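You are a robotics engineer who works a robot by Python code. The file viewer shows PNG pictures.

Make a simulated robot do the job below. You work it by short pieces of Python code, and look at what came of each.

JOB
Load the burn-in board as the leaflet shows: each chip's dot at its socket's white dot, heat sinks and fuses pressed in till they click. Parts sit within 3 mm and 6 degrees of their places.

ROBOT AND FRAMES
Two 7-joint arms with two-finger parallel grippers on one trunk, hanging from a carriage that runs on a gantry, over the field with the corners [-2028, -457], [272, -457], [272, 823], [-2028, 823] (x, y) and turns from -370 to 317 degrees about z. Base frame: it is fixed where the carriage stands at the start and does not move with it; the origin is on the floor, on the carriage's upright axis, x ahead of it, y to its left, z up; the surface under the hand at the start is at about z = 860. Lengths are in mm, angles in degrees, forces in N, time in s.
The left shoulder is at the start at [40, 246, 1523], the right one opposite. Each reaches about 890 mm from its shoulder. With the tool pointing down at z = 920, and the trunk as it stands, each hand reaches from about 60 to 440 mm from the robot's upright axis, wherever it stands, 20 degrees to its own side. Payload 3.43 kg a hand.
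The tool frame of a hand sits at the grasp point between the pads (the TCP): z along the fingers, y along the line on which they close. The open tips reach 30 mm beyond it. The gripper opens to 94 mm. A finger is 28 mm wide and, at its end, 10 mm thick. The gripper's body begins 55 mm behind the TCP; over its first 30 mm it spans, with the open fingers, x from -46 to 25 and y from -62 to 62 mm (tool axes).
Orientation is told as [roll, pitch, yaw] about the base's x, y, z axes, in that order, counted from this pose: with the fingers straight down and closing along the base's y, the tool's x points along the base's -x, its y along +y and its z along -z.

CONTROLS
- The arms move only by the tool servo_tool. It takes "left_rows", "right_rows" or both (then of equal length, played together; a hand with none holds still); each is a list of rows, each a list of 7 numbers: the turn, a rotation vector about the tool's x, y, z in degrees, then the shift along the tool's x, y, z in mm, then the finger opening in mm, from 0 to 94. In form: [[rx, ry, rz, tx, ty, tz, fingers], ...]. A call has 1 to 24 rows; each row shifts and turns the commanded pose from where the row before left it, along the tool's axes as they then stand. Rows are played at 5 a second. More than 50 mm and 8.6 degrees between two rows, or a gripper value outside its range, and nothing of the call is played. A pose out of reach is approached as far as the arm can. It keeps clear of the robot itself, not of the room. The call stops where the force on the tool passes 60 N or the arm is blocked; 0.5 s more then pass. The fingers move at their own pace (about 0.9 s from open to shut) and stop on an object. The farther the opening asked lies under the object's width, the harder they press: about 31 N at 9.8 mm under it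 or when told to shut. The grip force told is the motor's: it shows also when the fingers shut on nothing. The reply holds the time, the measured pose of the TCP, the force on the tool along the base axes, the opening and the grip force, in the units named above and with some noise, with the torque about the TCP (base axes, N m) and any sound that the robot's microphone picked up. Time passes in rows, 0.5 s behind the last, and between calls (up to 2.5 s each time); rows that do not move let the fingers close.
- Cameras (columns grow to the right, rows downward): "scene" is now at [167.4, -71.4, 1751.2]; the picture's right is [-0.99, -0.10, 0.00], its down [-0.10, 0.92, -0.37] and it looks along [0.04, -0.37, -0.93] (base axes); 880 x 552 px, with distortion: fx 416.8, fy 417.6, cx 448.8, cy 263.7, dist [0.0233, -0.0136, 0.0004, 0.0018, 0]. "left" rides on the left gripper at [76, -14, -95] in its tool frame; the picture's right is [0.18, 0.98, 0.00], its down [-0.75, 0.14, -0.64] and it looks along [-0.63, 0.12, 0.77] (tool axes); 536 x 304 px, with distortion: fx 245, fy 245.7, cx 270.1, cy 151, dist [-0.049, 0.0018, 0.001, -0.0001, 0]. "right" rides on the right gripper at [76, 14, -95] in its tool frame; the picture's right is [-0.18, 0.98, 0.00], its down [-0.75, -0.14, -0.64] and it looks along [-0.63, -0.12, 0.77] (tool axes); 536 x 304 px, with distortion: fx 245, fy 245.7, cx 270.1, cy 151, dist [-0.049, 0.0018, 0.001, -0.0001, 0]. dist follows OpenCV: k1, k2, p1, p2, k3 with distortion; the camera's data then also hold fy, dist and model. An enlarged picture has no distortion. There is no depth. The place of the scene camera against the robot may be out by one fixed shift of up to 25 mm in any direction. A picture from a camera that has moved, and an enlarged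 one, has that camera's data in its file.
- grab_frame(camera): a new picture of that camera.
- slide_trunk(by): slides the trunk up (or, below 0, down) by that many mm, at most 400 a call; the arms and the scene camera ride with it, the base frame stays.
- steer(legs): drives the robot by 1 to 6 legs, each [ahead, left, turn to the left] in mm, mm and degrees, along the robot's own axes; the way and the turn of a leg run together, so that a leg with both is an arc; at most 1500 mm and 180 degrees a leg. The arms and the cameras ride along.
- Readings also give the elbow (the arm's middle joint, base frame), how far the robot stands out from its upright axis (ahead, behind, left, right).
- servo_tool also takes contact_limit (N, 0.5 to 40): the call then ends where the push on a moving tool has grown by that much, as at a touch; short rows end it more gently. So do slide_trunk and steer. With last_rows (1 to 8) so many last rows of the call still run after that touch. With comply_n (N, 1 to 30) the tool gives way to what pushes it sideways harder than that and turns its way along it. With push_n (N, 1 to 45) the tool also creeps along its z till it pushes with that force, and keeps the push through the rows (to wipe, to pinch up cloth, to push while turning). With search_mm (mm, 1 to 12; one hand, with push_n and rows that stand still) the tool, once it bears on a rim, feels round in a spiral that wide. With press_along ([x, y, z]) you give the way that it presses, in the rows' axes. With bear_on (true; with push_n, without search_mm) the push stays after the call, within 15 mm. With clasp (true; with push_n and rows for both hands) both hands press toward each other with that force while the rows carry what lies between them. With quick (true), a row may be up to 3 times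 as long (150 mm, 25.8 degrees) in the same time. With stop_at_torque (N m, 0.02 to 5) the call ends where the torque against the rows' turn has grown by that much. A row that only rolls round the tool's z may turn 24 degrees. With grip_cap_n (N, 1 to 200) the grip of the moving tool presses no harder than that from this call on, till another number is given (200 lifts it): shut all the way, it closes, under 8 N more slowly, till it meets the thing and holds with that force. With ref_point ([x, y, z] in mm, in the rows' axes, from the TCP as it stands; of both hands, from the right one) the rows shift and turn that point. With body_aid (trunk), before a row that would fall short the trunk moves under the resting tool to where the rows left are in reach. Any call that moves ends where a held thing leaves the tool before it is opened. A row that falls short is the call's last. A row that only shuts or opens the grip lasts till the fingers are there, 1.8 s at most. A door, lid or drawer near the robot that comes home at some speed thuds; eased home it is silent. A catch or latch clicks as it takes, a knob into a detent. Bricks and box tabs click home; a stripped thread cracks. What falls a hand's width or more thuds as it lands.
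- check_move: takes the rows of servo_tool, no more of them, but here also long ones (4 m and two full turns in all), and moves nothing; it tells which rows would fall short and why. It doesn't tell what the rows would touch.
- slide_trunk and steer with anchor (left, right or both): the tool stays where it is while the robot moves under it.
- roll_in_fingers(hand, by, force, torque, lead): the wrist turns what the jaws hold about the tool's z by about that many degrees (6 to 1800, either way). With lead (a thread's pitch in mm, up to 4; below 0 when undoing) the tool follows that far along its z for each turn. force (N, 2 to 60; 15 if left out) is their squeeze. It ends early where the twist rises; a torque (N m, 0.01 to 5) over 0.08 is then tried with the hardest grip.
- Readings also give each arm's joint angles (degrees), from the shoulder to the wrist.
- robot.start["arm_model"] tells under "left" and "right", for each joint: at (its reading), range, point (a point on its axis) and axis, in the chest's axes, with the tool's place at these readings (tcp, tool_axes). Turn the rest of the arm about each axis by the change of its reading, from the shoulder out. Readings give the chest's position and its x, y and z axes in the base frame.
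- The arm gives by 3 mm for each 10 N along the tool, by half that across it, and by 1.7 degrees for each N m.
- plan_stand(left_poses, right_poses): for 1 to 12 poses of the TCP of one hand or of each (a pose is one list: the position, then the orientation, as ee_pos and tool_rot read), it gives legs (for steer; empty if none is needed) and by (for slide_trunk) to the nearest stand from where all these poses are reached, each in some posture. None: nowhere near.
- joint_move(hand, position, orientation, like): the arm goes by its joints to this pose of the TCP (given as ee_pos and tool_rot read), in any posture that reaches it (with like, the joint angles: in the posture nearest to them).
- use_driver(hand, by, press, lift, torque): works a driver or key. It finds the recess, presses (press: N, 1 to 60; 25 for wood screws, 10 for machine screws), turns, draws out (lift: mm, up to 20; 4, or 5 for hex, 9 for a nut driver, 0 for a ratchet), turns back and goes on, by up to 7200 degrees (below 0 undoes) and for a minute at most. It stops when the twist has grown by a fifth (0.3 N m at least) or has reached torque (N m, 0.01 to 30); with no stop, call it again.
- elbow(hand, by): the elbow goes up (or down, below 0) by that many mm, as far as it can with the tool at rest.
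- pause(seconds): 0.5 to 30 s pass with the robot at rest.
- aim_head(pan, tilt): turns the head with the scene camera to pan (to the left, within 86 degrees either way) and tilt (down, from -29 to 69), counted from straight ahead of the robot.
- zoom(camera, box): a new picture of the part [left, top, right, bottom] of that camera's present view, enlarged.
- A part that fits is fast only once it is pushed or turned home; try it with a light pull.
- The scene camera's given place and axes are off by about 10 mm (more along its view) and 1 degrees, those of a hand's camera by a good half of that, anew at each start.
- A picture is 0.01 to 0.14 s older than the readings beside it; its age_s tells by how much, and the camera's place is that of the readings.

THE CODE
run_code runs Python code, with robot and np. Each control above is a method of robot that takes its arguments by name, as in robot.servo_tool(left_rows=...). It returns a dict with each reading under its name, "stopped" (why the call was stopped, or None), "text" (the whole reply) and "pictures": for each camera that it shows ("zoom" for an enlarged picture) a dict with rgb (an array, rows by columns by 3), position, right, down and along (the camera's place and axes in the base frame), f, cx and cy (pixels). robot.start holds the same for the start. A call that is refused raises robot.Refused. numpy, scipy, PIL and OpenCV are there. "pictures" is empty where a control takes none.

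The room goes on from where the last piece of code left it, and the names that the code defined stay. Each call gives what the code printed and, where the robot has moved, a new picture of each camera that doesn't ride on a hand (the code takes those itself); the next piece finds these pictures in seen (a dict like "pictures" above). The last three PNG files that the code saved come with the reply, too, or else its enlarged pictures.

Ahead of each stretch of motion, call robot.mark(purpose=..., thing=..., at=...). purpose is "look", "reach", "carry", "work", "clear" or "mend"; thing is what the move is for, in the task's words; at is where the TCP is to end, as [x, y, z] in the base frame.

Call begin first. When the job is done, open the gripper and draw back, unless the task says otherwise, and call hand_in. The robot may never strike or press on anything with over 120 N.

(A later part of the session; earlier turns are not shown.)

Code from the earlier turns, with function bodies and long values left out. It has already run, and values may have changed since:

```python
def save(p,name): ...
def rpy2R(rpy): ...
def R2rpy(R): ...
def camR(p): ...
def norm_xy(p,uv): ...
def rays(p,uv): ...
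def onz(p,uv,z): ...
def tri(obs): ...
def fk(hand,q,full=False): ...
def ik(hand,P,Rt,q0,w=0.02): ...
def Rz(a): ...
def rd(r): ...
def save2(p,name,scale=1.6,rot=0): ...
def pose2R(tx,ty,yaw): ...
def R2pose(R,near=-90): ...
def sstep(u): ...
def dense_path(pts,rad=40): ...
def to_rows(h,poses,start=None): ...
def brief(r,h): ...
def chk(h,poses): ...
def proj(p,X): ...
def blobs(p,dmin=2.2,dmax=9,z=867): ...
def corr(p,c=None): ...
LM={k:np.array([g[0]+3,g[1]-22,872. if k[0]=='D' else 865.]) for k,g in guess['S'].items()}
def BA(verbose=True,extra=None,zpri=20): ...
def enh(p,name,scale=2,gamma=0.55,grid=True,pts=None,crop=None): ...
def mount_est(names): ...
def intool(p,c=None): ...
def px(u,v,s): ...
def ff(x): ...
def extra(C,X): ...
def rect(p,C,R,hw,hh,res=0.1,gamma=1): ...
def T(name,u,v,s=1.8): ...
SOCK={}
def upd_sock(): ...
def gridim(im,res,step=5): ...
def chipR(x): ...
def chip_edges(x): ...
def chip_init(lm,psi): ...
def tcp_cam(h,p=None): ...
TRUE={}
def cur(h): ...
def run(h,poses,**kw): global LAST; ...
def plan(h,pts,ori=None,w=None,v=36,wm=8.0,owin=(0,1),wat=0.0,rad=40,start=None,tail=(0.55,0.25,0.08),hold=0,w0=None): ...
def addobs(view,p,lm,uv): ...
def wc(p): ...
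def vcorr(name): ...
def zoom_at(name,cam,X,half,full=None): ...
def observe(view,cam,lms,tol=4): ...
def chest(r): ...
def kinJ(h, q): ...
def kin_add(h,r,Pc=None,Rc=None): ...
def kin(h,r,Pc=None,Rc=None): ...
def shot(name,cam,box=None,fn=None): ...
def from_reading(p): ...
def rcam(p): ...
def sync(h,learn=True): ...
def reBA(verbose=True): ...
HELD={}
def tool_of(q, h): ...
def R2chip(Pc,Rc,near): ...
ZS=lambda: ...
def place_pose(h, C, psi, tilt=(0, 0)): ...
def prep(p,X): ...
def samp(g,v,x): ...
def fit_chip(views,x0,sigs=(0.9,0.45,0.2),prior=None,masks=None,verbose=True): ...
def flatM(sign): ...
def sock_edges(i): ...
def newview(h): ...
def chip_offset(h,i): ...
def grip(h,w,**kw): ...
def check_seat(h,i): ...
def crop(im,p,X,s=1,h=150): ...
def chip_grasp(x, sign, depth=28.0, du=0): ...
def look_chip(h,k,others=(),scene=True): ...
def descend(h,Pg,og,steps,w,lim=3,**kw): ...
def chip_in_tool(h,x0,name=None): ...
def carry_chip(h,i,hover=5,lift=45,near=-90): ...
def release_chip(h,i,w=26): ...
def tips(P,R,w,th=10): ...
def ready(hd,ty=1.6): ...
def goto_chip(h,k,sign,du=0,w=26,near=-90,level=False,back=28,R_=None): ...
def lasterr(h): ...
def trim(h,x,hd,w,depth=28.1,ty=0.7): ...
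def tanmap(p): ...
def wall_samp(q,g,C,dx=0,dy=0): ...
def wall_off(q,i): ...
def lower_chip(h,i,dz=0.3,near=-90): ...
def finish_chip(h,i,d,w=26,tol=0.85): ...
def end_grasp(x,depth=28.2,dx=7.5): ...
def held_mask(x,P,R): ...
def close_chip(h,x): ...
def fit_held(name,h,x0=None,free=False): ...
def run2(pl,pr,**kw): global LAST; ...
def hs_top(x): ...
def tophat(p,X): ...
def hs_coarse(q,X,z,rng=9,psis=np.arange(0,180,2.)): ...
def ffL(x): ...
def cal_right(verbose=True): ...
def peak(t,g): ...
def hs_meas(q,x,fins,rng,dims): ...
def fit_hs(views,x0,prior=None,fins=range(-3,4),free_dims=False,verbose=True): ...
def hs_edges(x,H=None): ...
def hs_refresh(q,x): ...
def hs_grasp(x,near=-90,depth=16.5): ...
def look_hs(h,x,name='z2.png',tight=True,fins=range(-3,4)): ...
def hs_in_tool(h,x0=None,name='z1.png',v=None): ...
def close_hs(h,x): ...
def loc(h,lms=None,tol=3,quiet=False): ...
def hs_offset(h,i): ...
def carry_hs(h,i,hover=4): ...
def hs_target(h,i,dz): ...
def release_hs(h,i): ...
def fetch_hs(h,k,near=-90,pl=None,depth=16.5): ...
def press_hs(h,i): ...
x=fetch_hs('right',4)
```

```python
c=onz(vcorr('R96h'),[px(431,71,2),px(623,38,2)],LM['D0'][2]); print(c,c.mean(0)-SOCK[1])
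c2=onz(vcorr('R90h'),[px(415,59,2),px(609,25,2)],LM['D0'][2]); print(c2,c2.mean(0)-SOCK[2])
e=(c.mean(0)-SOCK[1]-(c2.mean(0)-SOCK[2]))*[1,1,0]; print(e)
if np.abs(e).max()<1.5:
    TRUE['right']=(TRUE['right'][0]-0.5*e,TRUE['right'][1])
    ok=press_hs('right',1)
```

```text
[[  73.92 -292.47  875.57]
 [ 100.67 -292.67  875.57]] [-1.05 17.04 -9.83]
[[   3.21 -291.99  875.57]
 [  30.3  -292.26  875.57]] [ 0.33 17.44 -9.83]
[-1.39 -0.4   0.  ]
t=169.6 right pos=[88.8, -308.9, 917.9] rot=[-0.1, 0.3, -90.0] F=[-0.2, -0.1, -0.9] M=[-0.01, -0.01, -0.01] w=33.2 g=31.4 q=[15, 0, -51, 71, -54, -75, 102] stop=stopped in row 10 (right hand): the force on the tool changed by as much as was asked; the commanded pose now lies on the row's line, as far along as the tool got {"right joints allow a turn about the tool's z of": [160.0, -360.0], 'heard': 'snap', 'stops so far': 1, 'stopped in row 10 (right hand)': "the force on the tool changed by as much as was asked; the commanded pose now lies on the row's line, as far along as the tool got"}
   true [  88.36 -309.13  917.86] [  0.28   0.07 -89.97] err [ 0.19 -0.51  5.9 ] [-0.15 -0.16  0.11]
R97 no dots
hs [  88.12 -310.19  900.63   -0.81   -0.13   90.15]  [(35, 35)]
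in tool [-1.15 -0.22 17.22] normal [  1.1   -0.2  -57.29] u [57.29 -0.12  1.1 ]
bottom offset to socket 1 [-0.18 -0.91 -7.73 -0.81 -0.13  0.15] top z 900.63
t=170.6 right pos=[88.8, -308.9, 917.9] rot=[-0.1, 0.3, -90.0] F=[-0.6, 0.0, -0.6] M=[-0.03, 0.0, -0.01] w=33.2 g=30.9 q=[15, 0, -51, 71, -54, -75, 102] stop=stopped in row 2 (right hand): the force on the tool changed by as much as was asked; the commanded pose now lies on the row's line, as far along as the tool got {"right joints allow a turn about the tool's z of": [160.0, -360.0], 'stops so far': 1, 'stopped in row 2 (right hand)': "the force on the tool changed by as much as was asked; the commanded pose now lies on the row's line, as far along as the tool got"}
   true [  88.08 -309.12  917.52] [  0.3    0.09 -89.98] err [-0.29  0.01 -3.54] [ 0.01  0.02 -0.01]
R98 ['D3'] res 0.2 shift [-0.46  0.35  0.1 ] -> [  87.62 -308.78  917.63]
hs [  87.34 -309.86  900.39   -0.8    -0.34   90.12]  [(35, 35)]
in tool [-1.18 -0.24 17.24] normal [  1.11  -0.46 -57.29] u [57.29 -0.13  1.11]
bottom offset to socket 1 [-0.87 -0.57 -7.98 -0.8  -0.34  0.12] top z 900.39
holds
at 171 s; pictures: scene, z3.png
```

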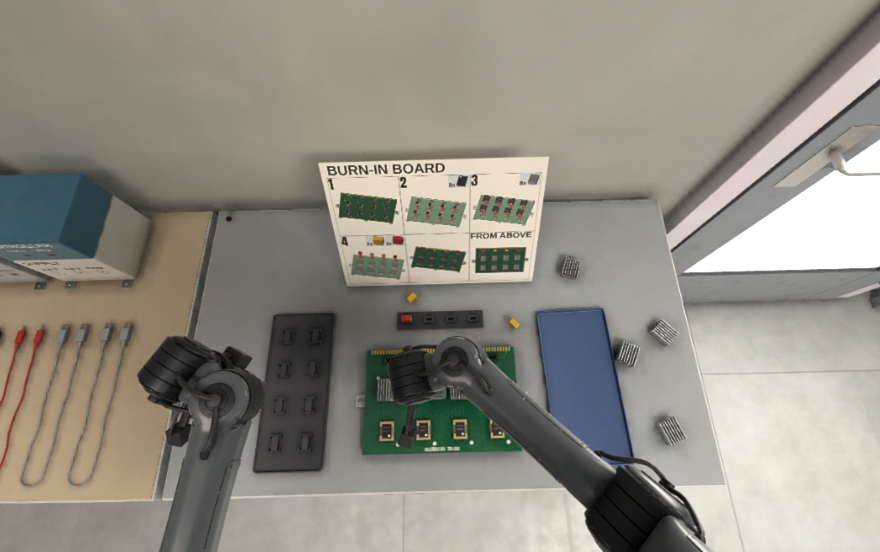

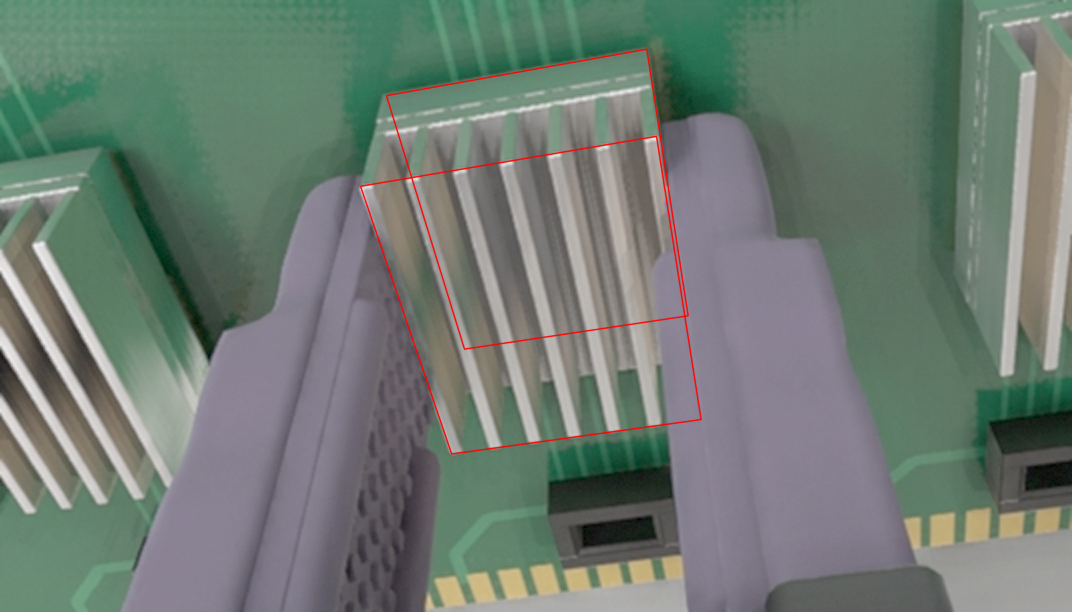

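```python
def do_hs(k,i,depth=16.5):
    x=fetch_hs('right',k,depth=depth)
    if x is None: return False
    d=carry_hs('right',i)
    if d is None or np.abs(d[:2]).max()>3.8 or d[2]<1.2: print('check hover'); return False
    return press_hs('right',i)
release_hs('right',1)
ok=do_hs(7,4)
```

```text
t=171.3 right pos=[88.7, -309.0, 917.9] rot=[-0.1, 0.3, -90.0] F=[0.7, 0.0, 0.1] M=[0.02, -0.01, -0.03] w=47.8 g=0.1 q=[15, 0, -51, 71, -54, -75, 102] stop=None {'left_mean force': [0.08, -0.2, -0.19], 'right_mean force': [0.03, 0.44, -0.01], "right joints allow a turn about the tool's z of": [160.0, -360.0], 'stops so far': 1}
   true [  88.05 -309.14  917.52] [  0.3    0.1  -89.98] err [ 0.43 -0.36 -0.1 ] [-0.01 -0.02  0.03]
every row is in reach
t=174.9 right pos=[-392.5, -216.5, 924.3] rot=[0.0, 0.3, -69.8] F=[0.2, 0.0, 0.0] M=[-0.03, 0.01, 0.0] w=47.8 g=0.0 q=[-17, 1, 40, 96, -62, -77, 0] stop=None {"right joints allow a turn about the tool's z of": [130.0, -240.0], 'stops so far': 1}
   true [-391.69 -217.1   923.91] [  0.29   0.14 -69.85] err [1.48 4.94 0.41] [ 0.29  0.14 -0.43]
hs [-396.32 -221.85  882.06   -0.4    -0.06  110.74]  [(47, 47)]
score 0.91 moved by [-3.15  0.2  -0.94 -0.4  -0.06  0.16]
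t=176.6 right pos=[-396.4, -224.9, 900.7] rot=[-0.2, -0.1, -68.9] F=[0.3, -0.6, 1.0] M=[0.03, -0.03, 0.01] w=47.8 g=0.1 q=[-19, 6, 34, 91, -54, -71, -2] stop=None {"right joints allow a turn about the tool's z of": [140.0, -240.0], 'stops so far': 1}
   true [-397.1  -224.87  899.57] [ -0.13   0.17 -68.91] err [-1.37 -4.02  0.84] [-0.13  0.17  0.35]
hs [-395.89 -222.3   881.99   -0.34    0.01  110.64]  [(45, 45)]
score 0.88 moved by [ 0.44 -0.45 -0.08  0.07  0.07 -0.1 ]
in tool [ 1.98  2.11 17.57]
t=177.6 right pos=[-396.3, -224.7, 900.8] rot=[-0.2, -0.1, -68.9] F=[-0.4, 0.1, 0.9] M=[-0.02, -0.06, -0.01] w=33.3 g=30.9 q=[-19, 6, 34, 91, -54, -71, -2] stop=None {'left_mean force': [-0.24, 0.03, -0.18], 'right_mean force': [0.16, 0.23, 0.69], "right joints allow a turn about the tool's z of": [140.0, -240.0], 'stops so far': 1}
   true [-396.73 -224.3   899.47] [ -0.1    0.14 -68.92] err [ 0.36  0.57 -0.1 ] [ 0.03 -0.03 -0.01]
hs [-397.59 -223.04  881.6    -0.52    0.02  111.08]  [(34, 34)]
in tool [ 1.5  -0.29 17.87] normal [  0.44   0.04 -57.3 ] u [57.3   0.    0.44]
held
every row is in reach
t=181.7 right pos=[162.2, -234.9, 932.0] rot=[0.3, 0.2, -90.1] F=[0.2, -0.6, -0.3] M=[0.01, 0.02, 0.0] w=33.3 g=31.1 q=[4, -5, -60, 78, -14, -84, 72] stop=None {"right joints allow a turn about the tool's z of": [90.0, -360.0], 'stops so far': 1}
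   true [ 161.91 -235.97  931.83] [  0.17  -0.3  -90.13] err [ 1.33 -0.82  1.61] [-0.27 -0.27 -0.14]
R102 ['D2', 'D4', 'D5', 'K5', 'K6'] res 1.3 shift [-0.04  0.69  1.12] -> [ 161.87 -235.28  932.95]
hs [ 161.7  -233.71  915.36   -0.49   -0.91   90.05]  [(35, 35)]
in tool [ 1.51 -0.25 17.6 ] normal [  0.68  -0.67 -57.29] u [57.3  -0.2   0.69]
bottom offset to socket 4 [ 1.76 -0.4   6.99 -0.49 -0.91  0.05] top z 915.36
t=184.2 right pos=[159.5, -234.4, 918.9] rot=[-0.2, 0.2, -89.9] F=[0.7, 0.4, 0.9] M=[-0.01, -0.01, 0.0] w=33.3 g=31.3 q=[5, -5, -60, 75, -13, -82, 72] stop=stopped in row 10 (right hand): the force on the tool changed by as much as was asked; the commanded pose now lies on the row's line, as far along as the tool got {"right joints allow a turn about the tool's z of": [70.0, -350.0], 'heard': 'snap', 'stops so far': 1, 'stopped in row 10 (right hand)': "the force on the tool changed by as much as was asked; the commanded pose now lies on the row's line, as far along as the tool got"}
   true [ 160.22 -235.27  918.5 ] [  0.26   0.13 -89.99] err [-0.75  0.06  6.04] [-0.08 -0.21  0.11]
R103 ['D4', 'K5', 'K6'] res 0.7 shift [0.45 0.5  1.1 ] -> [ 160.67 -234.78  919.6 ]
hs [ 160.38 -233.07  902.04   -0.74   -0.33   90.21]  [(35, 35)]
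in tool [ 1.63 -0.25 17.56] normal [  0.99  -0.48 -57.29] u [57.29 -0.24  0.99]
bottom offset to socket 4 [ 0.21  0.14 -6.32 -0.74 -0.33  0.21] top z 902.04
t=185.2 right pos=[159.5, -234.4, 918.9] rot=[-0.2, 0.2, -89.9] F=[0.9, 1.3, -0.3] M=[-0.03, -0.04, -0.06] w=33.3 g=31.3 q=[5, -5, -60, 75, -13, -82, 72] stop=stopped in row 2 (right hand): the force on the tool changed by as much as was asked; the commanded pose now lies on the row's line, as far along as the tool got {"right joints allow a turn about the tool's z of": [70.0, -350.0], 'stops so far': 1, 'stopped in row 2 (right hand)': "the force on the tool changed by as much as was asked; the commanded pose now lies on the row's line, as far along as the tool got"}
   true [ 160.22 -235.27  918.58] [  0.26   0.13 -90.  ] err [-0.45 -0.5  -4.22] [ 0.01 -0.03  0.03]
R104 ['D4', 'D5', 'K5', 'K6'] res 1.5 shift [0.44 0.46 0.92] -> [ 160.67 -234.81  919.49]
hs [ 160.38 -233.13  901.9    -0.78   -0.35   90.19]  [(35, 35)]
in tool [ 1.61 -0.24 17.6 ] normal [  1.03  -0.5  -57.29] u [57.29 -0.24  1.03]
bottom offset to socket 4 [ 0.22  0.06 -6.46 -0.78 -0.35  0.19] top z 901.90
holds
at 185 s; pictures: scene, z2.png, r.png, z3.png
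```

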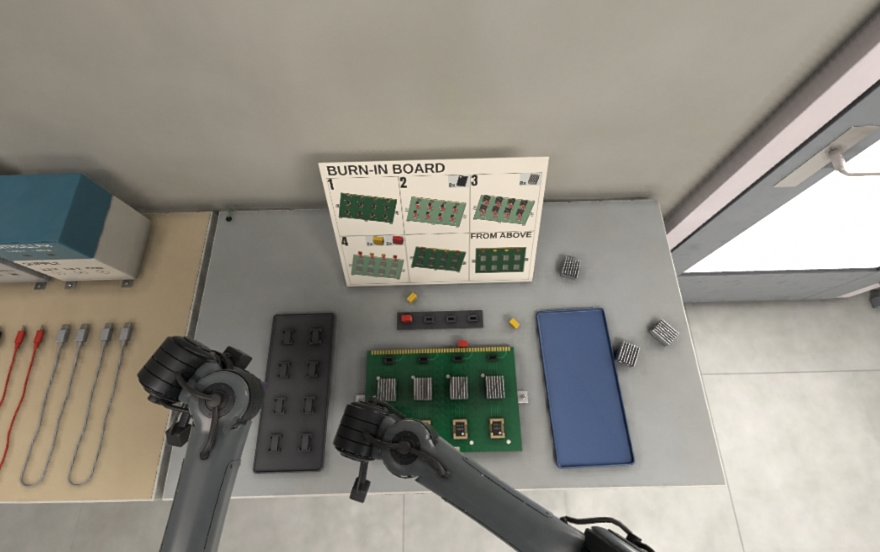

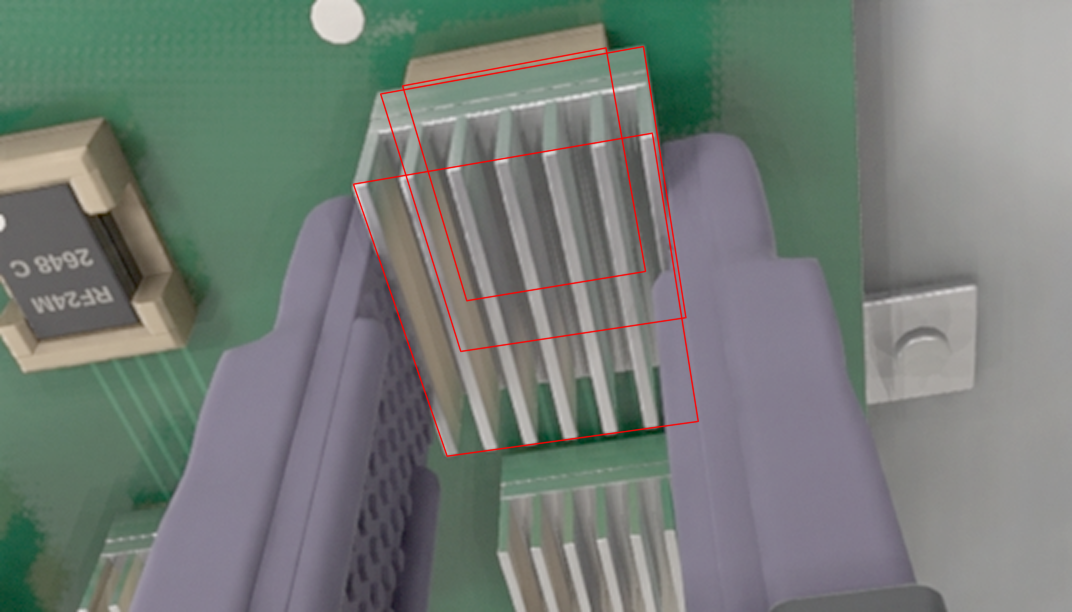

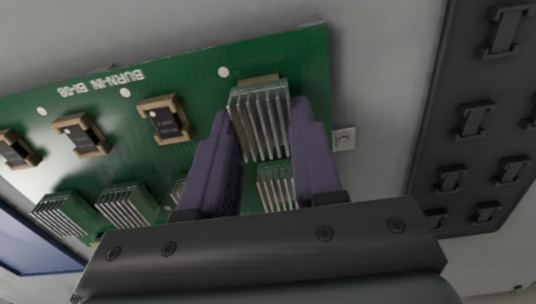

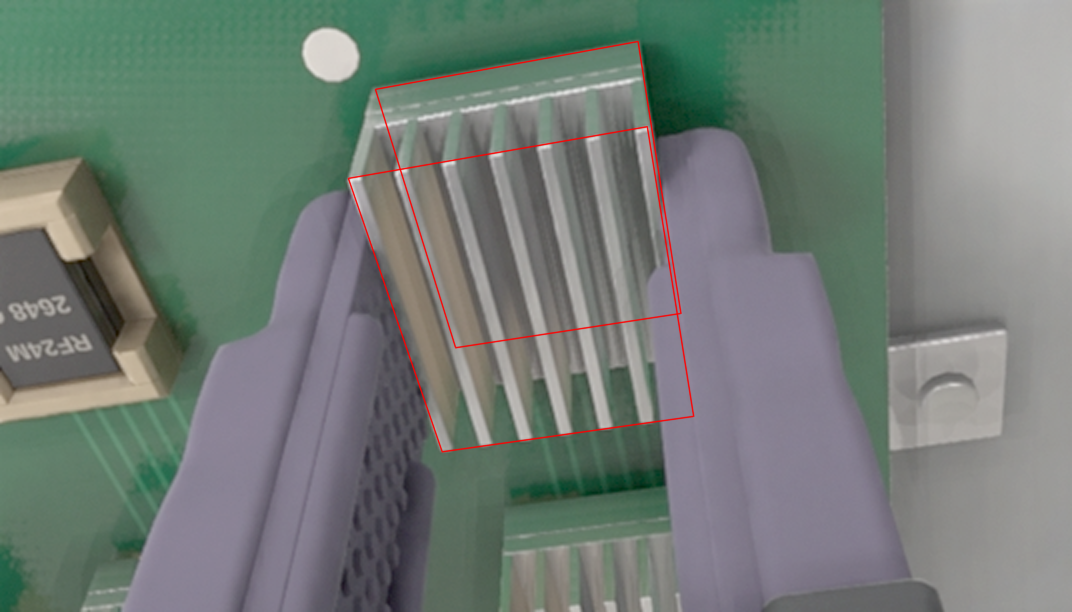

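```python
release_hs('right',4)
cal_right()
ok=do_hs(2,5,depth=18.5)
```

```text
t=185.8 right pos=[159.0, -234.5, 919.2] rot=[-0.2, 0.3, -90.0] F=[-0.3, 0.3, -0.1] M=[0.0, -0.03, -0.02] w=48.1 g=0.1 q=[5, -5, -60, 75, -13, -82, 72] stop=None {'left_mean force': [0.1, 0.46, 0.09], 'right_mean force': [0.73, 0.19, -0.25], "right joints allow a turn about the tool's z of": [70.0, -350.0], 'stops so far': 1}
   true [ 159.11 -234.9   918.26] [  0.32   0.18 -90.07] err [-1.56 -0.09 -1.23] [ 0.08  0.03 -0.02]
right [ 0.12 -0.12  0.22  2.96 -3.04 -7.26] +- [0.07 0.04 0.03 0.14 0.2  0.15] max res 1.7
{'R1': [-0.01, 0.02, 0.02, 0.11, 0.11, -0.06], 'R102': [-0.0, -0.01, -0.02, 0.36, -0.05, -0.77], 'R103': [-0.01, -0.01, 0.0, 0.35, 0.16, -0.52], 'R104': [-0.01, -0.02, 0.02, 0.38, 0.06, -0.39], 'R73': [-0.05, 0.03, -0.0, 0.04, 0.12, -0.18], 'R77': [0.01, 0.0, -0.0, -0.09, -0.15, -0.26], 'R78': [0.03, -0.01, 0.0, -0.25, -0.48, -0.18], 'R79': [0.02, 0.01, 0.01, 0.13, -0.18, -0.29], 'R80': [0.02, -0.01, 0.02, -0.18, -0.36, -0.1], 'R84': [-0.0, -0.01, 0.0, -0.32, 0.2, -0.1], 'R85': [-0.02, 0.01, -0.01, 0.21, 0.71, -0.04], 'R86': [0.0, -0.01, -0.0, -0.5, 0.21, -0.03], 'R90': [0.01, -0.01, -0.01, -0.17, -0.09, 0.11], 'R91': [0.03, 0.03, -0.01, 0.64, -0.57, -0.3], 'R92': [0.03, 0.02, -0.01, 0.45, -0.62, -0.21], 'R96': [0.02, -0.0, 0.01, -0.01, -0.31, -0.0], 'R98': [0.01, -0.01, 0.01, -0.12, -0.32, -0.05]}
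[ 0.9  0.4  0.9 -0.1 -1.1  1.1 -1.1 -0.4  1.1  0.7  1.1 -0.6 -0.8  0.3 -1.6 -0.3]
every row is in reach
t=189.4 right pos=[-337.1, -370.2, 926.0] rot=[-0.3, 0.2, -116.4] F=[0.0, 0.3, 0.5] M=[0.01, 0.01, -0.01] w=48.1 g=0.1 q=[-2, 3, 22, 85, -29, -84, 32] stop=None {"right joints allow a turn about the tool's z of": [210.0, -300.0], 'stops so far': 1}
   true [-337.08 -369.83  925.91] [   0.37    0.16 -116.41] err [0.5  0.84 0.41] [0.37 0.16 0.05]
hs [-338.79 -371.39  881.98   -0.36    0.03   63.57]  [(49, 49)]
score 0.91 moved by [-1.22 -0.72 -1.02 -0.36  0.03  0.03]
t=191.1 right pos=[-338.0, -373.2, 901.9] rot=[-0.1, -0.1, -116.4] F=[0.6, -0.3, -0.1] M=[0.0, -0.03, 0.03] w=48.1 g=0.1 q=[-1, 5, 19, 80, -27, -78, 33] stop=None {"right joints allow a turn about the tool's z of": [180.0, -300.0], 'stops so far': 1}
   true [-338.47 -373.88  901.55] [  -0.11    0.16 -116.37] err [ 0.12 -2.82  0.9 ] [-0.11  0.16  0.05]
hs [-338.93 -372.09  882.27   -0.53    0.04   63.57]  [(49, 49)]
score 0.91 moved by [-0.14 -0.7   0.29 -0.16  0.01 -0.  ]
in tool [ 1.45 -1.17 19.28]
t=192.3 right pos=[-338.2, -373.3, 902.2] rot=[-0.1, -0.1, -116.4] F=[0.4, -0.1, 1.5] M=[-0.03, 0.07, -0.02] w=32.7 g=31.0 q=[-1, 5, 19, 80, -27, -78, 33] stop=None {'left_mean force': [0.08, 0.12, -0.18], 'right_mean force': [0.09, 0.06, 0.67], "right joints allow a turn about the tool's z of": [180.0, -300.0], 'stops so far': 1}
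   true [-338.76 -374.27  902.08] [  -0.15    0.2  -116.44] err [-0.29 -0.4   0.53] [-0.04  0.04 -0.07]
hs [-338.32 -372.8   882.37   -0.7    -0.18   63.58]  [(35, 35)]
in tool [ 1.59 -0.22 19.71] normal [  0.32  -0.58 -57.3 ] u [57.3  -0.02  0.32]
held
every row is in reach
t=195.9 right pos=[89.5, -233.4, 934.0] rot=[-0.4, 0.2, -89.9] F=[0.8, -0.2, 0.2] M=[-0.02, -0.01, -0.01] w=32.7 g=30.7 q=[-2, 4, -54, 90, -14, -86, 67] stop=None {"right joints allow a turn about the tool's z of": [180.0, -360.0], 'stops so far': 1}
   true [  88.6  -233.8   932.55] [  0.21   0.4  -89.95] err [-0.18  1.31  0.48] [-0.11 -0.18  0.07]
R108 ['D3', 'D4', 'D5', 'D6', 'K6', 'K7'] res 1.5 shift [ 0.11 -0.11  0.35] -> [  88.7  -233.91  932.9 ]
hs [  88.38 -232.2   913.35   -0.33   -0.44   90.32]  [(35, 35)]
in tool [ 1.65 -0.17 19.55] normal [  0.5   -0.88 -57.29] u [57.3  -0.27  0.51]
bottom offset to socket 5 [ 0.21  1.08  4.99 -0.33 -0.44  0.32] top z 913.35
t=198.4 right pos=[88.4, -234.9, 919.4] rot=[-0.6, -0.1, -89.9] F=[-2.1, -0.9, 0.4] M=[-0.1, -0.01, -0.02] w=32.7 g=30.4 q=[0, 4, -55, 87, -18, -83, 71] stop=stopped in row 10 (right hand): the force on the tool changed by as much as was asked; the commanded pose now lies on the row's line, as far along as the tool got {"right joints allow a turn about the tool's z of": [160.0, -360.0], 'heard': 'snap', 'stops so far': 1, 'stopped in row 10 (right hand)': "the force on the tool changed by as much as was asked; the commanded pose now lies on the row's line, as far along as the tool got"}
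   true [  88.37 -234.83  920.17] [ -0.04   0.54 -89.95] err [-0.25 -0.    5.76] [-0.3   0.1   0.19]
R109 ['D3', 'D4', 'D5', 'D6', 'K6', 'K7'] res 1.4 shift [ 0.36 -0.22  0.71] -> [  88.74 -235.05  920.88]
hs [  88.38 -233.37  901.39   -0.7    -0.24   90.28]  [(35, 35)]
in tool [ 1.7  -0.17 19.49] normal [  0.64  -0.78 -57.29] u [57.3  -0.26  0.65]
bottom offset to socket 5 [ 0.13 -0.23 -6.97 -0.7  -0.24  0.28] top z 901.39
t=199.4 right pos=[88.4, -234.9, 919.4] rot=[-0.5, 0.0, -89.9] F=[0.4, 0.3, 0.7] M=[-0.09, -0.03, -0.03] w=32.7 g=30.9 q=[0, 4, -54, 87, -18, -83, 70] stop=stopped in row 3 (right hand): the force on the tool changed by as much as was asked; the commanded pose now lies on the row's line, as far along as the tool got {"right joints allow a turn about the tool's z of": [160.0, -360.0], 'stops so far': 1, 'stopped in row 3 (right hand)': "the force on the tool changed by as much as was asked; the commanded pose now lies on the row's line, as far along as the tool got"}
   true [  88.32 -235.43  920.24] [ -0.01   0.45 -89.94] err [-0.41 -0.39 -3.84] [ 0.05 -0.09  0.05]
R110 ['D3', 'D4', 'D5', 'K6', 'K7'] res 0.9 shift [0.34 0.38 0.76] -> [  88.66 -235.05  921.01]
hs [  88.33 -233.39  901.48   -0.63   -0.34   90.32]  [(35, 35)]
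in tool [ 1.67 -0.17 19.52] normal [  0.62  -0.83 -57.29] u [57.3  -0.25  0.62]
bottom offset to socket 5 [ 0.12 -0.23 -6.88 -0.63 -0.34  0.32] top z 901.48
holds
at 199 s; pictures: scene, z2.png, r.png, z3.png
```

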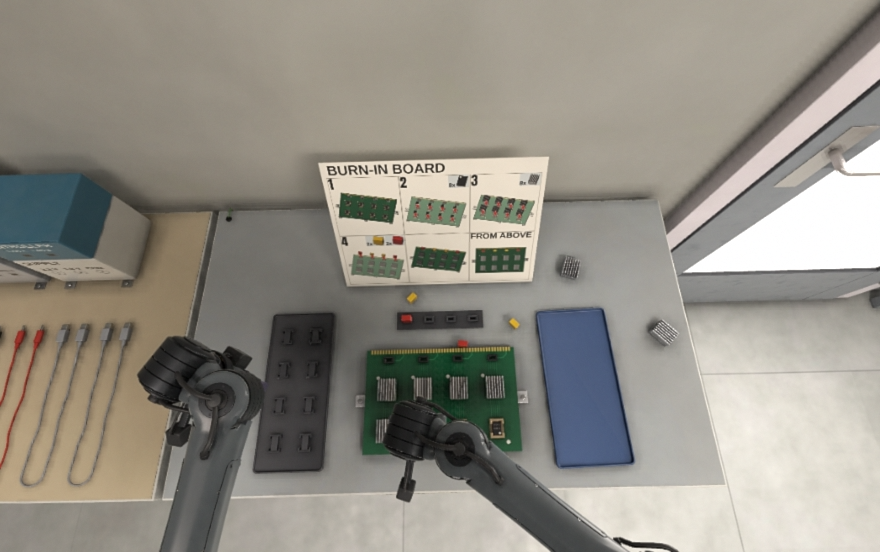

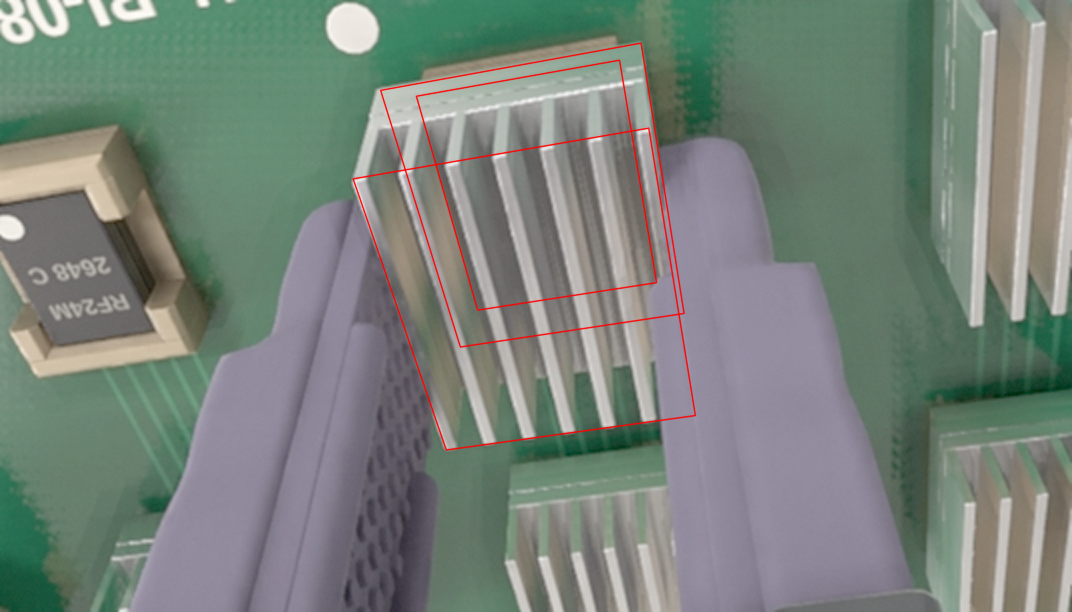

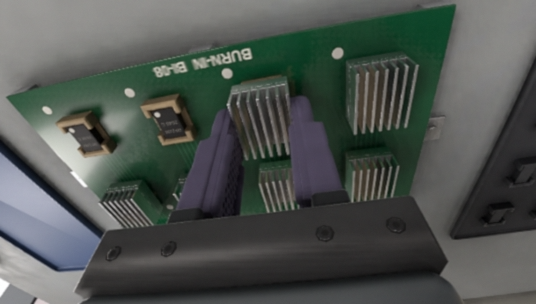

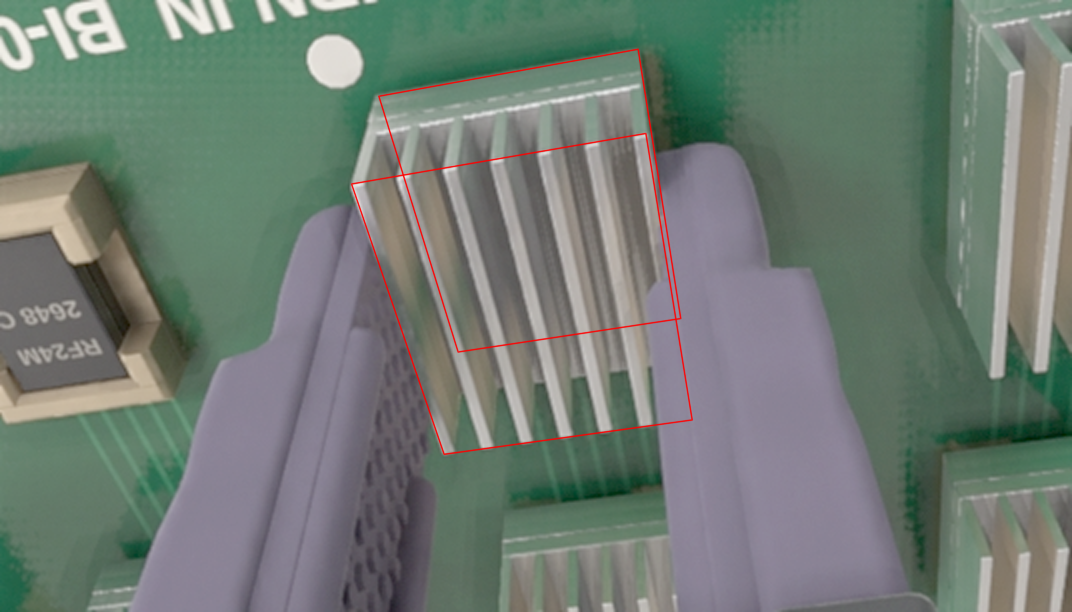

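```python
release_hs('right',5)
ok=do_hs(1,6)
```

```text
t=200.3 right pos=[87.7, -233.6, 921.1] rot=[-0.4, 0.3, -90.1] F=[-0.7, -1.2, -0.8] M=[0.0, 0.02, 0.03] w=47.7 g=0.0 q=[0, 4, -54, 87, -18, -84, 70] stop=None {'left_mean force': [-0.28, -0.13, 0.13], 'right_mean force': [-0.4, -0.64, 0.03], "right joints allow a turn about the tool's z of": [160.0, -360.0], 'stops so far': 1}
   true [  88.17 -234.43  920.38] [  0.31   0.41 -90.21] err [-0.49  0.63 -0.63] [ 0.33 -0.07 -0.27]
every row is in reach
t=203.9 right pos=[-421.7, -413.9, 925.4] rot=[0.1, -0.1, -47.6] F=[0.3, 0.2, -1.0] M=[0.0, -0.02, -0.03] w=47.7 g=0.0 q=[11, 20, 18, 62, -55, -72, -13] stop=None {"right joints allow a turn about the tool's z of": [360.0, -220.0], 'stops so far': 1}
   true [-422.94 -413.45  924.52] [  0.06  -0.1  -47.56] err [-1.67 -0.46  1.02] [ 0.06 -0.1  -0.27]
hs [-427.36 -410.15  882.8    -0.11    0.06  132.62]  [(41, 41)]
score 0.90 moved by [-6.1   2.85 -0.2  -0.11  0.06 -0.09]
t=205.7 right pos=[-424.7, -410.5, 899.1] rot=[0.2, 0.0, -46.9] F=[0.2, 0.7, -0.2] M=[0.0, -0.03, -0.03] w=47.7 g=0.1 q=[11, 22, 13, 57, -49, -66, -16] stop=None {"right joints allow a turn about the tool's z of": [360.0, -250.0], 'stops so far': 1}
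   true [-425.14 -410.83  898.66] [  0.07  -0.1  -46.92] err [ 2.89 -0.5  -1.05] [ 0.07 -0.1   0.45]
hs [-427.72 -409.69  882.75   -0.19    0.12  132.64]  [(40, 41)]
score 0.83 moved by [-0.36  0.45 -0.05 -0.09  0.06  0.01]
in tool [ 2.6  -1.15 15.91]
t=206.7 right pos=[-424.5, -409.0, 898.5] rot=[0.1, 0.0, -47.1] F=[0.6, 0.0, 0.6] M=[0.0, -0.01, 0.01] w=33.0 g=30.7 q=[11, 22, 14, 57, -49, -66, -16] stop=None {'left_mean force': [0.02, 0.16, -0.2], 'right_mean force': [-0.18, -0.08, 0.1], "right joints allow a turn about the tool's z of": [360.0, -250.0], 'stops so far': 1}
   true [-425.28 -409.57  898.38] [  0.05  -0.02 -47.  ] err [-0.15  1.26 -0.28] [-0.02  0.08 -0.07]
hs [-427.12 -407.62  882.42   -0.32    0.28  132.84]  [(28, 30)]
in tool [ 2.67 -0.02 15.96] normal [  0.06   0.47 -57.3 ] u [57.3   0.16  0.06]
held
every row is in reach
t=210.4 right pos=[15.5, -238.1, 926.9] rot=[0.2, 0.0, -89.8] F=[0.3, 0.0, -0.4] M=[0.02, -0.01, 0.02] w=33.0 g=31.4 q=[-7, 11, -44, 97, -26, -83, 68] stop=None {"right joints allow a turn about the tool's z of": [200.0, -360.0], 'stops so far': 1}
   true [  16.44 -238.56  927.85] [ -0.04  -0.2  -89.85] err [ 0.13 -2.51 -0.47] [-0.11  0.27 -0.01]
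R114 ['D4', 'D5', 'D6', 'D7', 'K7'] res 1.3 shift [-0.32  0.25  0.17] -> [  16.13 -238.31  928.02]
hs [  16.04 -235.93  911.66   -0.03    0.43   89.99]  [(29, 30)]
in tool [ 2.4  -0.12 16.36] normal [ -0.01   0.58 -57.3 ] u [57.3   0.14 -0.01]
bottom offset to socket 6 [-0.55 -2.57  3.29 -0.03  0.43 -0.01] top z 911.66
t=211.9 right pos=[17.1, -236.7, 924.2] rot=[0.6, 0.3, -89.7] F=[0.0, 0.2, 0.6] M=[0.04, 0.02, -0.02] w=33.0 g=30.9 q=[-7, 10, -43, 96, -26, -83, 68] stop=stopped in row 5 (right hand): the force on the tool changed by as much as was asked; the commanded pose now lies on the row's line, as far along as the tool got {"right joints allow a turn about the tool's z of": [200.0, -360.0], 'stops so far': 1, 'stopped in row 5 (right hand)': "the force on the tool changed by as much as was asked; the commanded pose now lies on the row's line, as far along as the tool got"}
   true [  17.18 -236.48  923.82] [  0.3   -0.53 -89.8 ] err [ 0.68 -0.09 12.6 ] [ 0.31 -0.24  0.13]
R115 ['D4', 'D5', 'D6', 'K7'] res 0.9 shift [ 0.1  -0.12  0.61] -> [  17.27 -236.6   924.43]
hs [  17.26 -234.21  907.94    0.25    0.06   90.06]  [(30, 30)]
in tool [ 2.31 -0.15 16.5 ] normal [  0.03   0.56 -57.3 ] u [57.3   0.12  0.04]
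bottom offset to socket 6 [ 0.82 -0.74 -0.42  0.25  0.06  0.06] top z 907.94
NOT HOME None
at 212 s; pictures: scene, z2.png, r.png, z3.png
```

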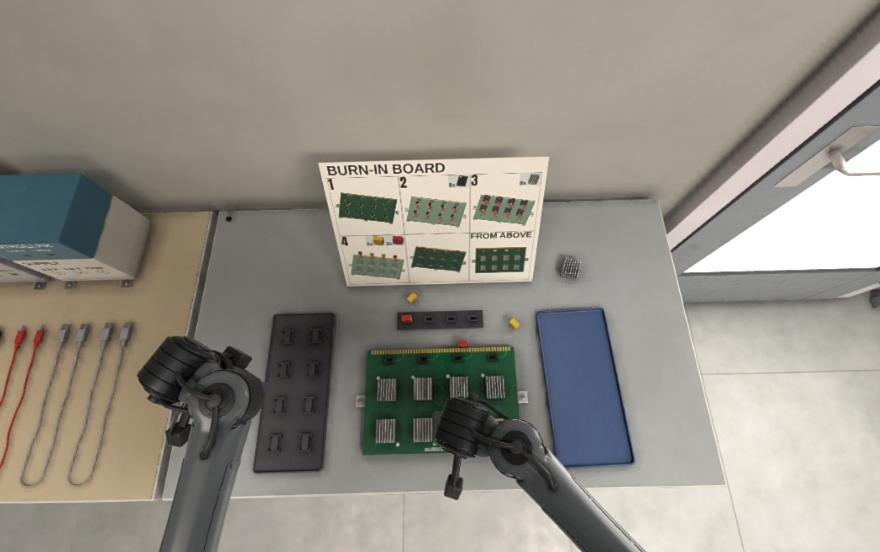

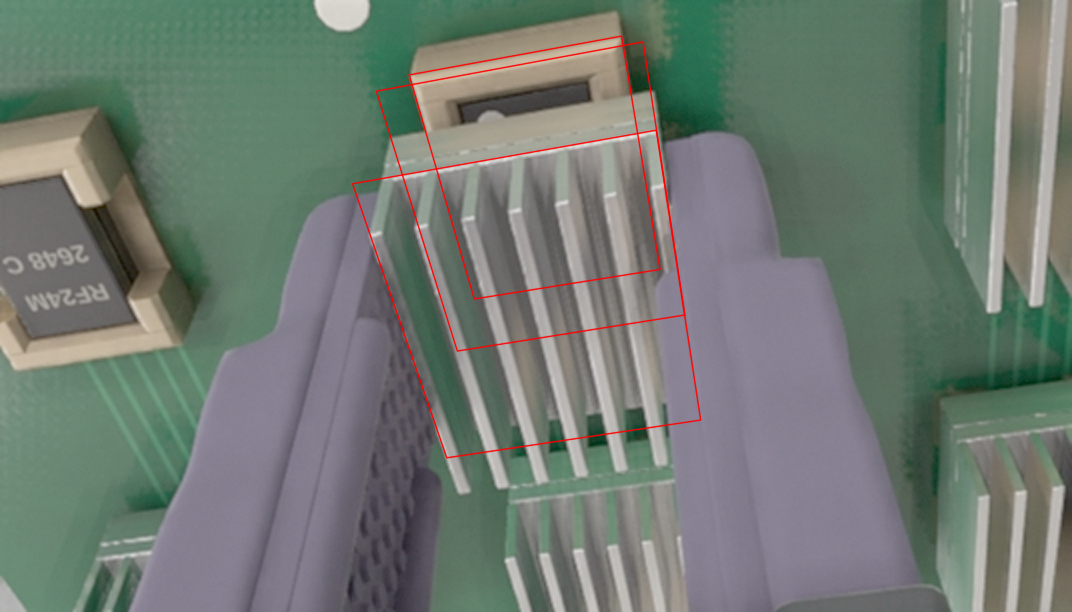

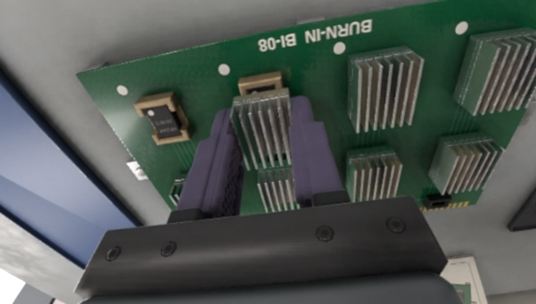

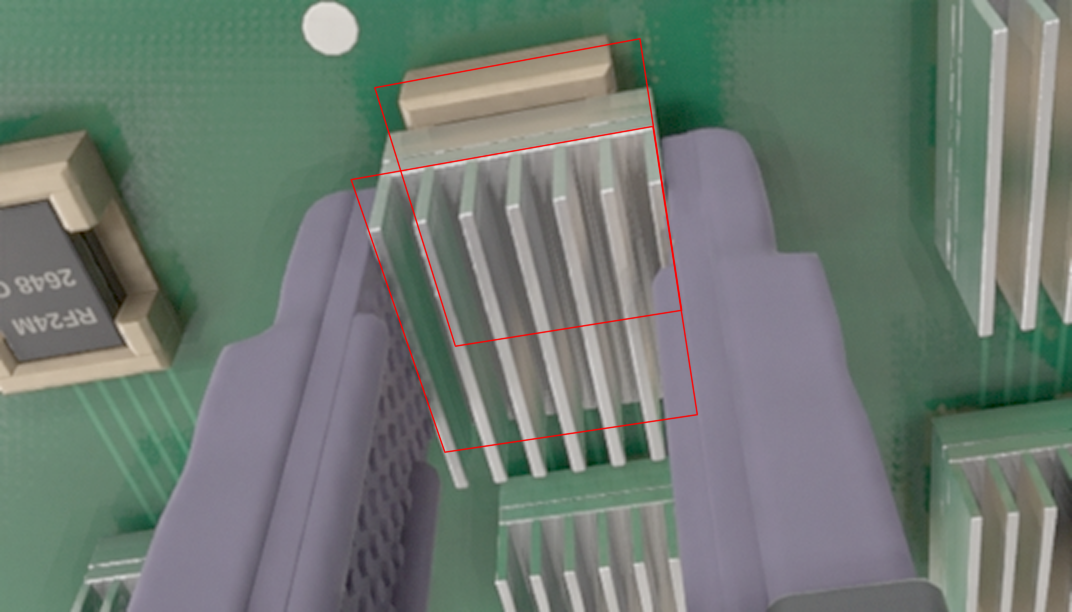

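```python
P,R=TRUE['right']; t,M=HELD['right']; HELD['right']=(np.array([-3.8,-0.15,16.3]),M)
x,hd=hs_in_tool('right',None,'z1.png','R115'); HELD['right']=hd; d=hs_offset('right',6)
```

```text
hs [  17.29 -240.65  908.19   -0.26   -0.52   90.34]  [(35, 35)]
in tool [-4.13 -0.13 16.21] normal [  0.54  -0.02 -57.3 ] u [57.3  -0.17  0.54]
bottom offset to socket 6 [ 1.08 -7.39 -0.17 -0.26 -0.52  0.34] top z 908.19
at 212 s; pictures: z1.png
```

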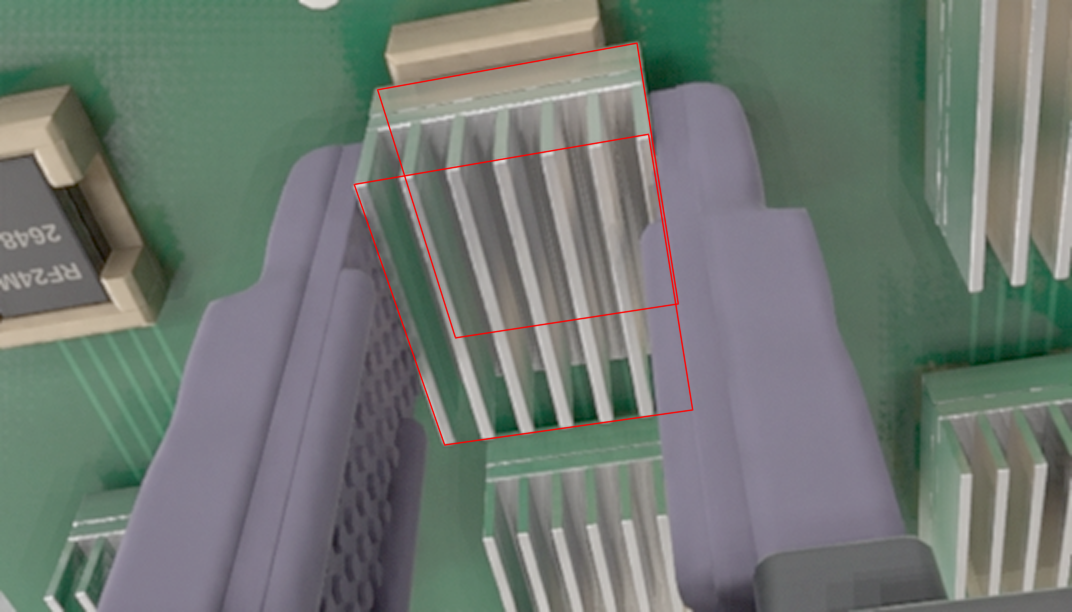

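```python
robot.mark(purpose='mend',thing='heat sink',at=[float(SOCK[6][0]),float(SOCK[6][1])+4,917.5])
P,R,o=cur('right'); Pt,ot=hs_target('right',6,3.5)
r=run('right',[(P+[0,0,3.5],o,0.),((P+Pt)/2+[0,0,2.2],ot,0.),(Pt,ot,0.)])
v=loc('right'); x,hd=hs_in_tool('right',None,'z2.png',v); HELD['right']=hd; d=hs_offset('right',6)
if np.abs(d[:2]).max()<3 and d[2]>1.2: ok=press_hs('right',6)
```

```text
t=212.8 right pos=[14.8, -228.0, 927.2] rot=[0.0, 0.3, -90.3] F=[0.2, -0.3, -0.8] M=[0.01, 0.01, -0.02] w=33.0 g=30.8 q=[-8, 11, -44, 97, -25, -84, 69] stop=None {"right joints allow a turn about the tool's z of": [200.0, -360.0], 'stops so far': 1}
   true [  15.   -229.01  927.21] [  0.27  -0.   -90.25] err [-1.58  0.38 -0.91] [-0.27 -0.02 -0.08]
R116 ['D4', 'D5', 'D6', 'K7'] res 0.8 shift [ 0.41 -0.12  0.25] -> [  15.41 -229.13  927.46]
hs [  15.25 -233.16  911.27   -0.45   -0.22   89.93]  [(35, 35)]
in tool [-4.1  -0.14 16.17] normal [  0.7   -0.23 -57.3 ] u [57.3  -0.23  0.7 ]
bottom offset to socket 6 [-1.08  0.03  2.91 -0.45 -0.22 -0.07] top z 911.27
t=215.1 right pos=[16.4, -229.4, 918.3] rot=[0.1, 0.0, -90.4] F=[0.1, -2.4, 0.1] M=[0.01, 0.0, -0.01] w=33.0 g=30.9 q=[-7, 12, -46, 96, -24, -82, 69] stop=stopped in row 9 (right hand): the force on the tool changed by as much as was asked; the commanded pose now lies on the row's line, as far along as the tool got {"right joints allow a turn about the tool's z of": [200.0, -360.0], 'heard': 'snap', 'stops so far': 1, 'stopped in row 9 (right hand)': "the force on the tool changed by as much as was asked; the commanded pose now lies on the row's line, as far along as the tool got"}
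   true [  16.58 -229.53  917.49] [ -0.09  -0.07 -90.33] err [ 0.38 -0.26  6.43] [-0.44 -0.18 -0.21]
R117 ['D4', 'D5', 'D6', 'K7'] res 0.8 shift [-0.08  0.29 -0.01] -> [  16.51 -229.24  917.48]
hs [  16.36 -233.38  901.29   -0.81   -0.15   89.9 ]  [(35, 35)]
in tool [-4.12 -0.13 16.19] normal [  0.73  -0.15 -57.3 ] u [57.3  -0.21  0.73]
bottom offset to socket 6 [-0.01 -0.34 -7.07 -0.81 -0.15 -0.1 ] top z 901.29
t=216.0 right pos=[16.5, -228.5, 917.8] rot=[0.0, 0.3, -90.3] F=[-0.9, -1.0, 2.1] M=[-0.02, 0.0, -0.02] w=33.0 g=31.3 q=[-7, 11, -45, 96, -24, -82, 69] stop=stopped in row 2 (right hand): the force on the tool changed by as much as was asked; the commanded pose now lies on the row's line, as far along as the tool got {"right joints allow a turn about the tool's z of": [200.0, -360.0], 'heard': 'pop', 'stops so far': 1, 'stopped in row 2 (right hand)': "the force on the tool changed by as much as was asked; the commanded pose now lies on the row's line, as far along as the tool got"}
   true [  16.66 -229.01  918.02] [  0.32  -0.06 -90.27] err [ 0.16  0.23 -2.66] [ 0.4  -0.05  0.05]
R118 ['D4', 'D5', 'D6', 'K7'] res 0.9 shift [-0.07 -0.12  0.39] -> [  16.59 -229.12  918.42]
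hs [  16.44 -233.18  902.15   -0.52   -0.23   89.91]  [(35, 35)]
in tool [-4.15 -0.14 16.25] normal [  0.82  -0.21 -57.29] u [57.29 -0.23  0.82]
bottom offset to socket 6 [ 0.11 -0.02 -6.22 -0.52 -0.23 -0.09] top z 902.15
PULLED FREE
at 216 s; pictures: scene, z2.png, z3.png
```

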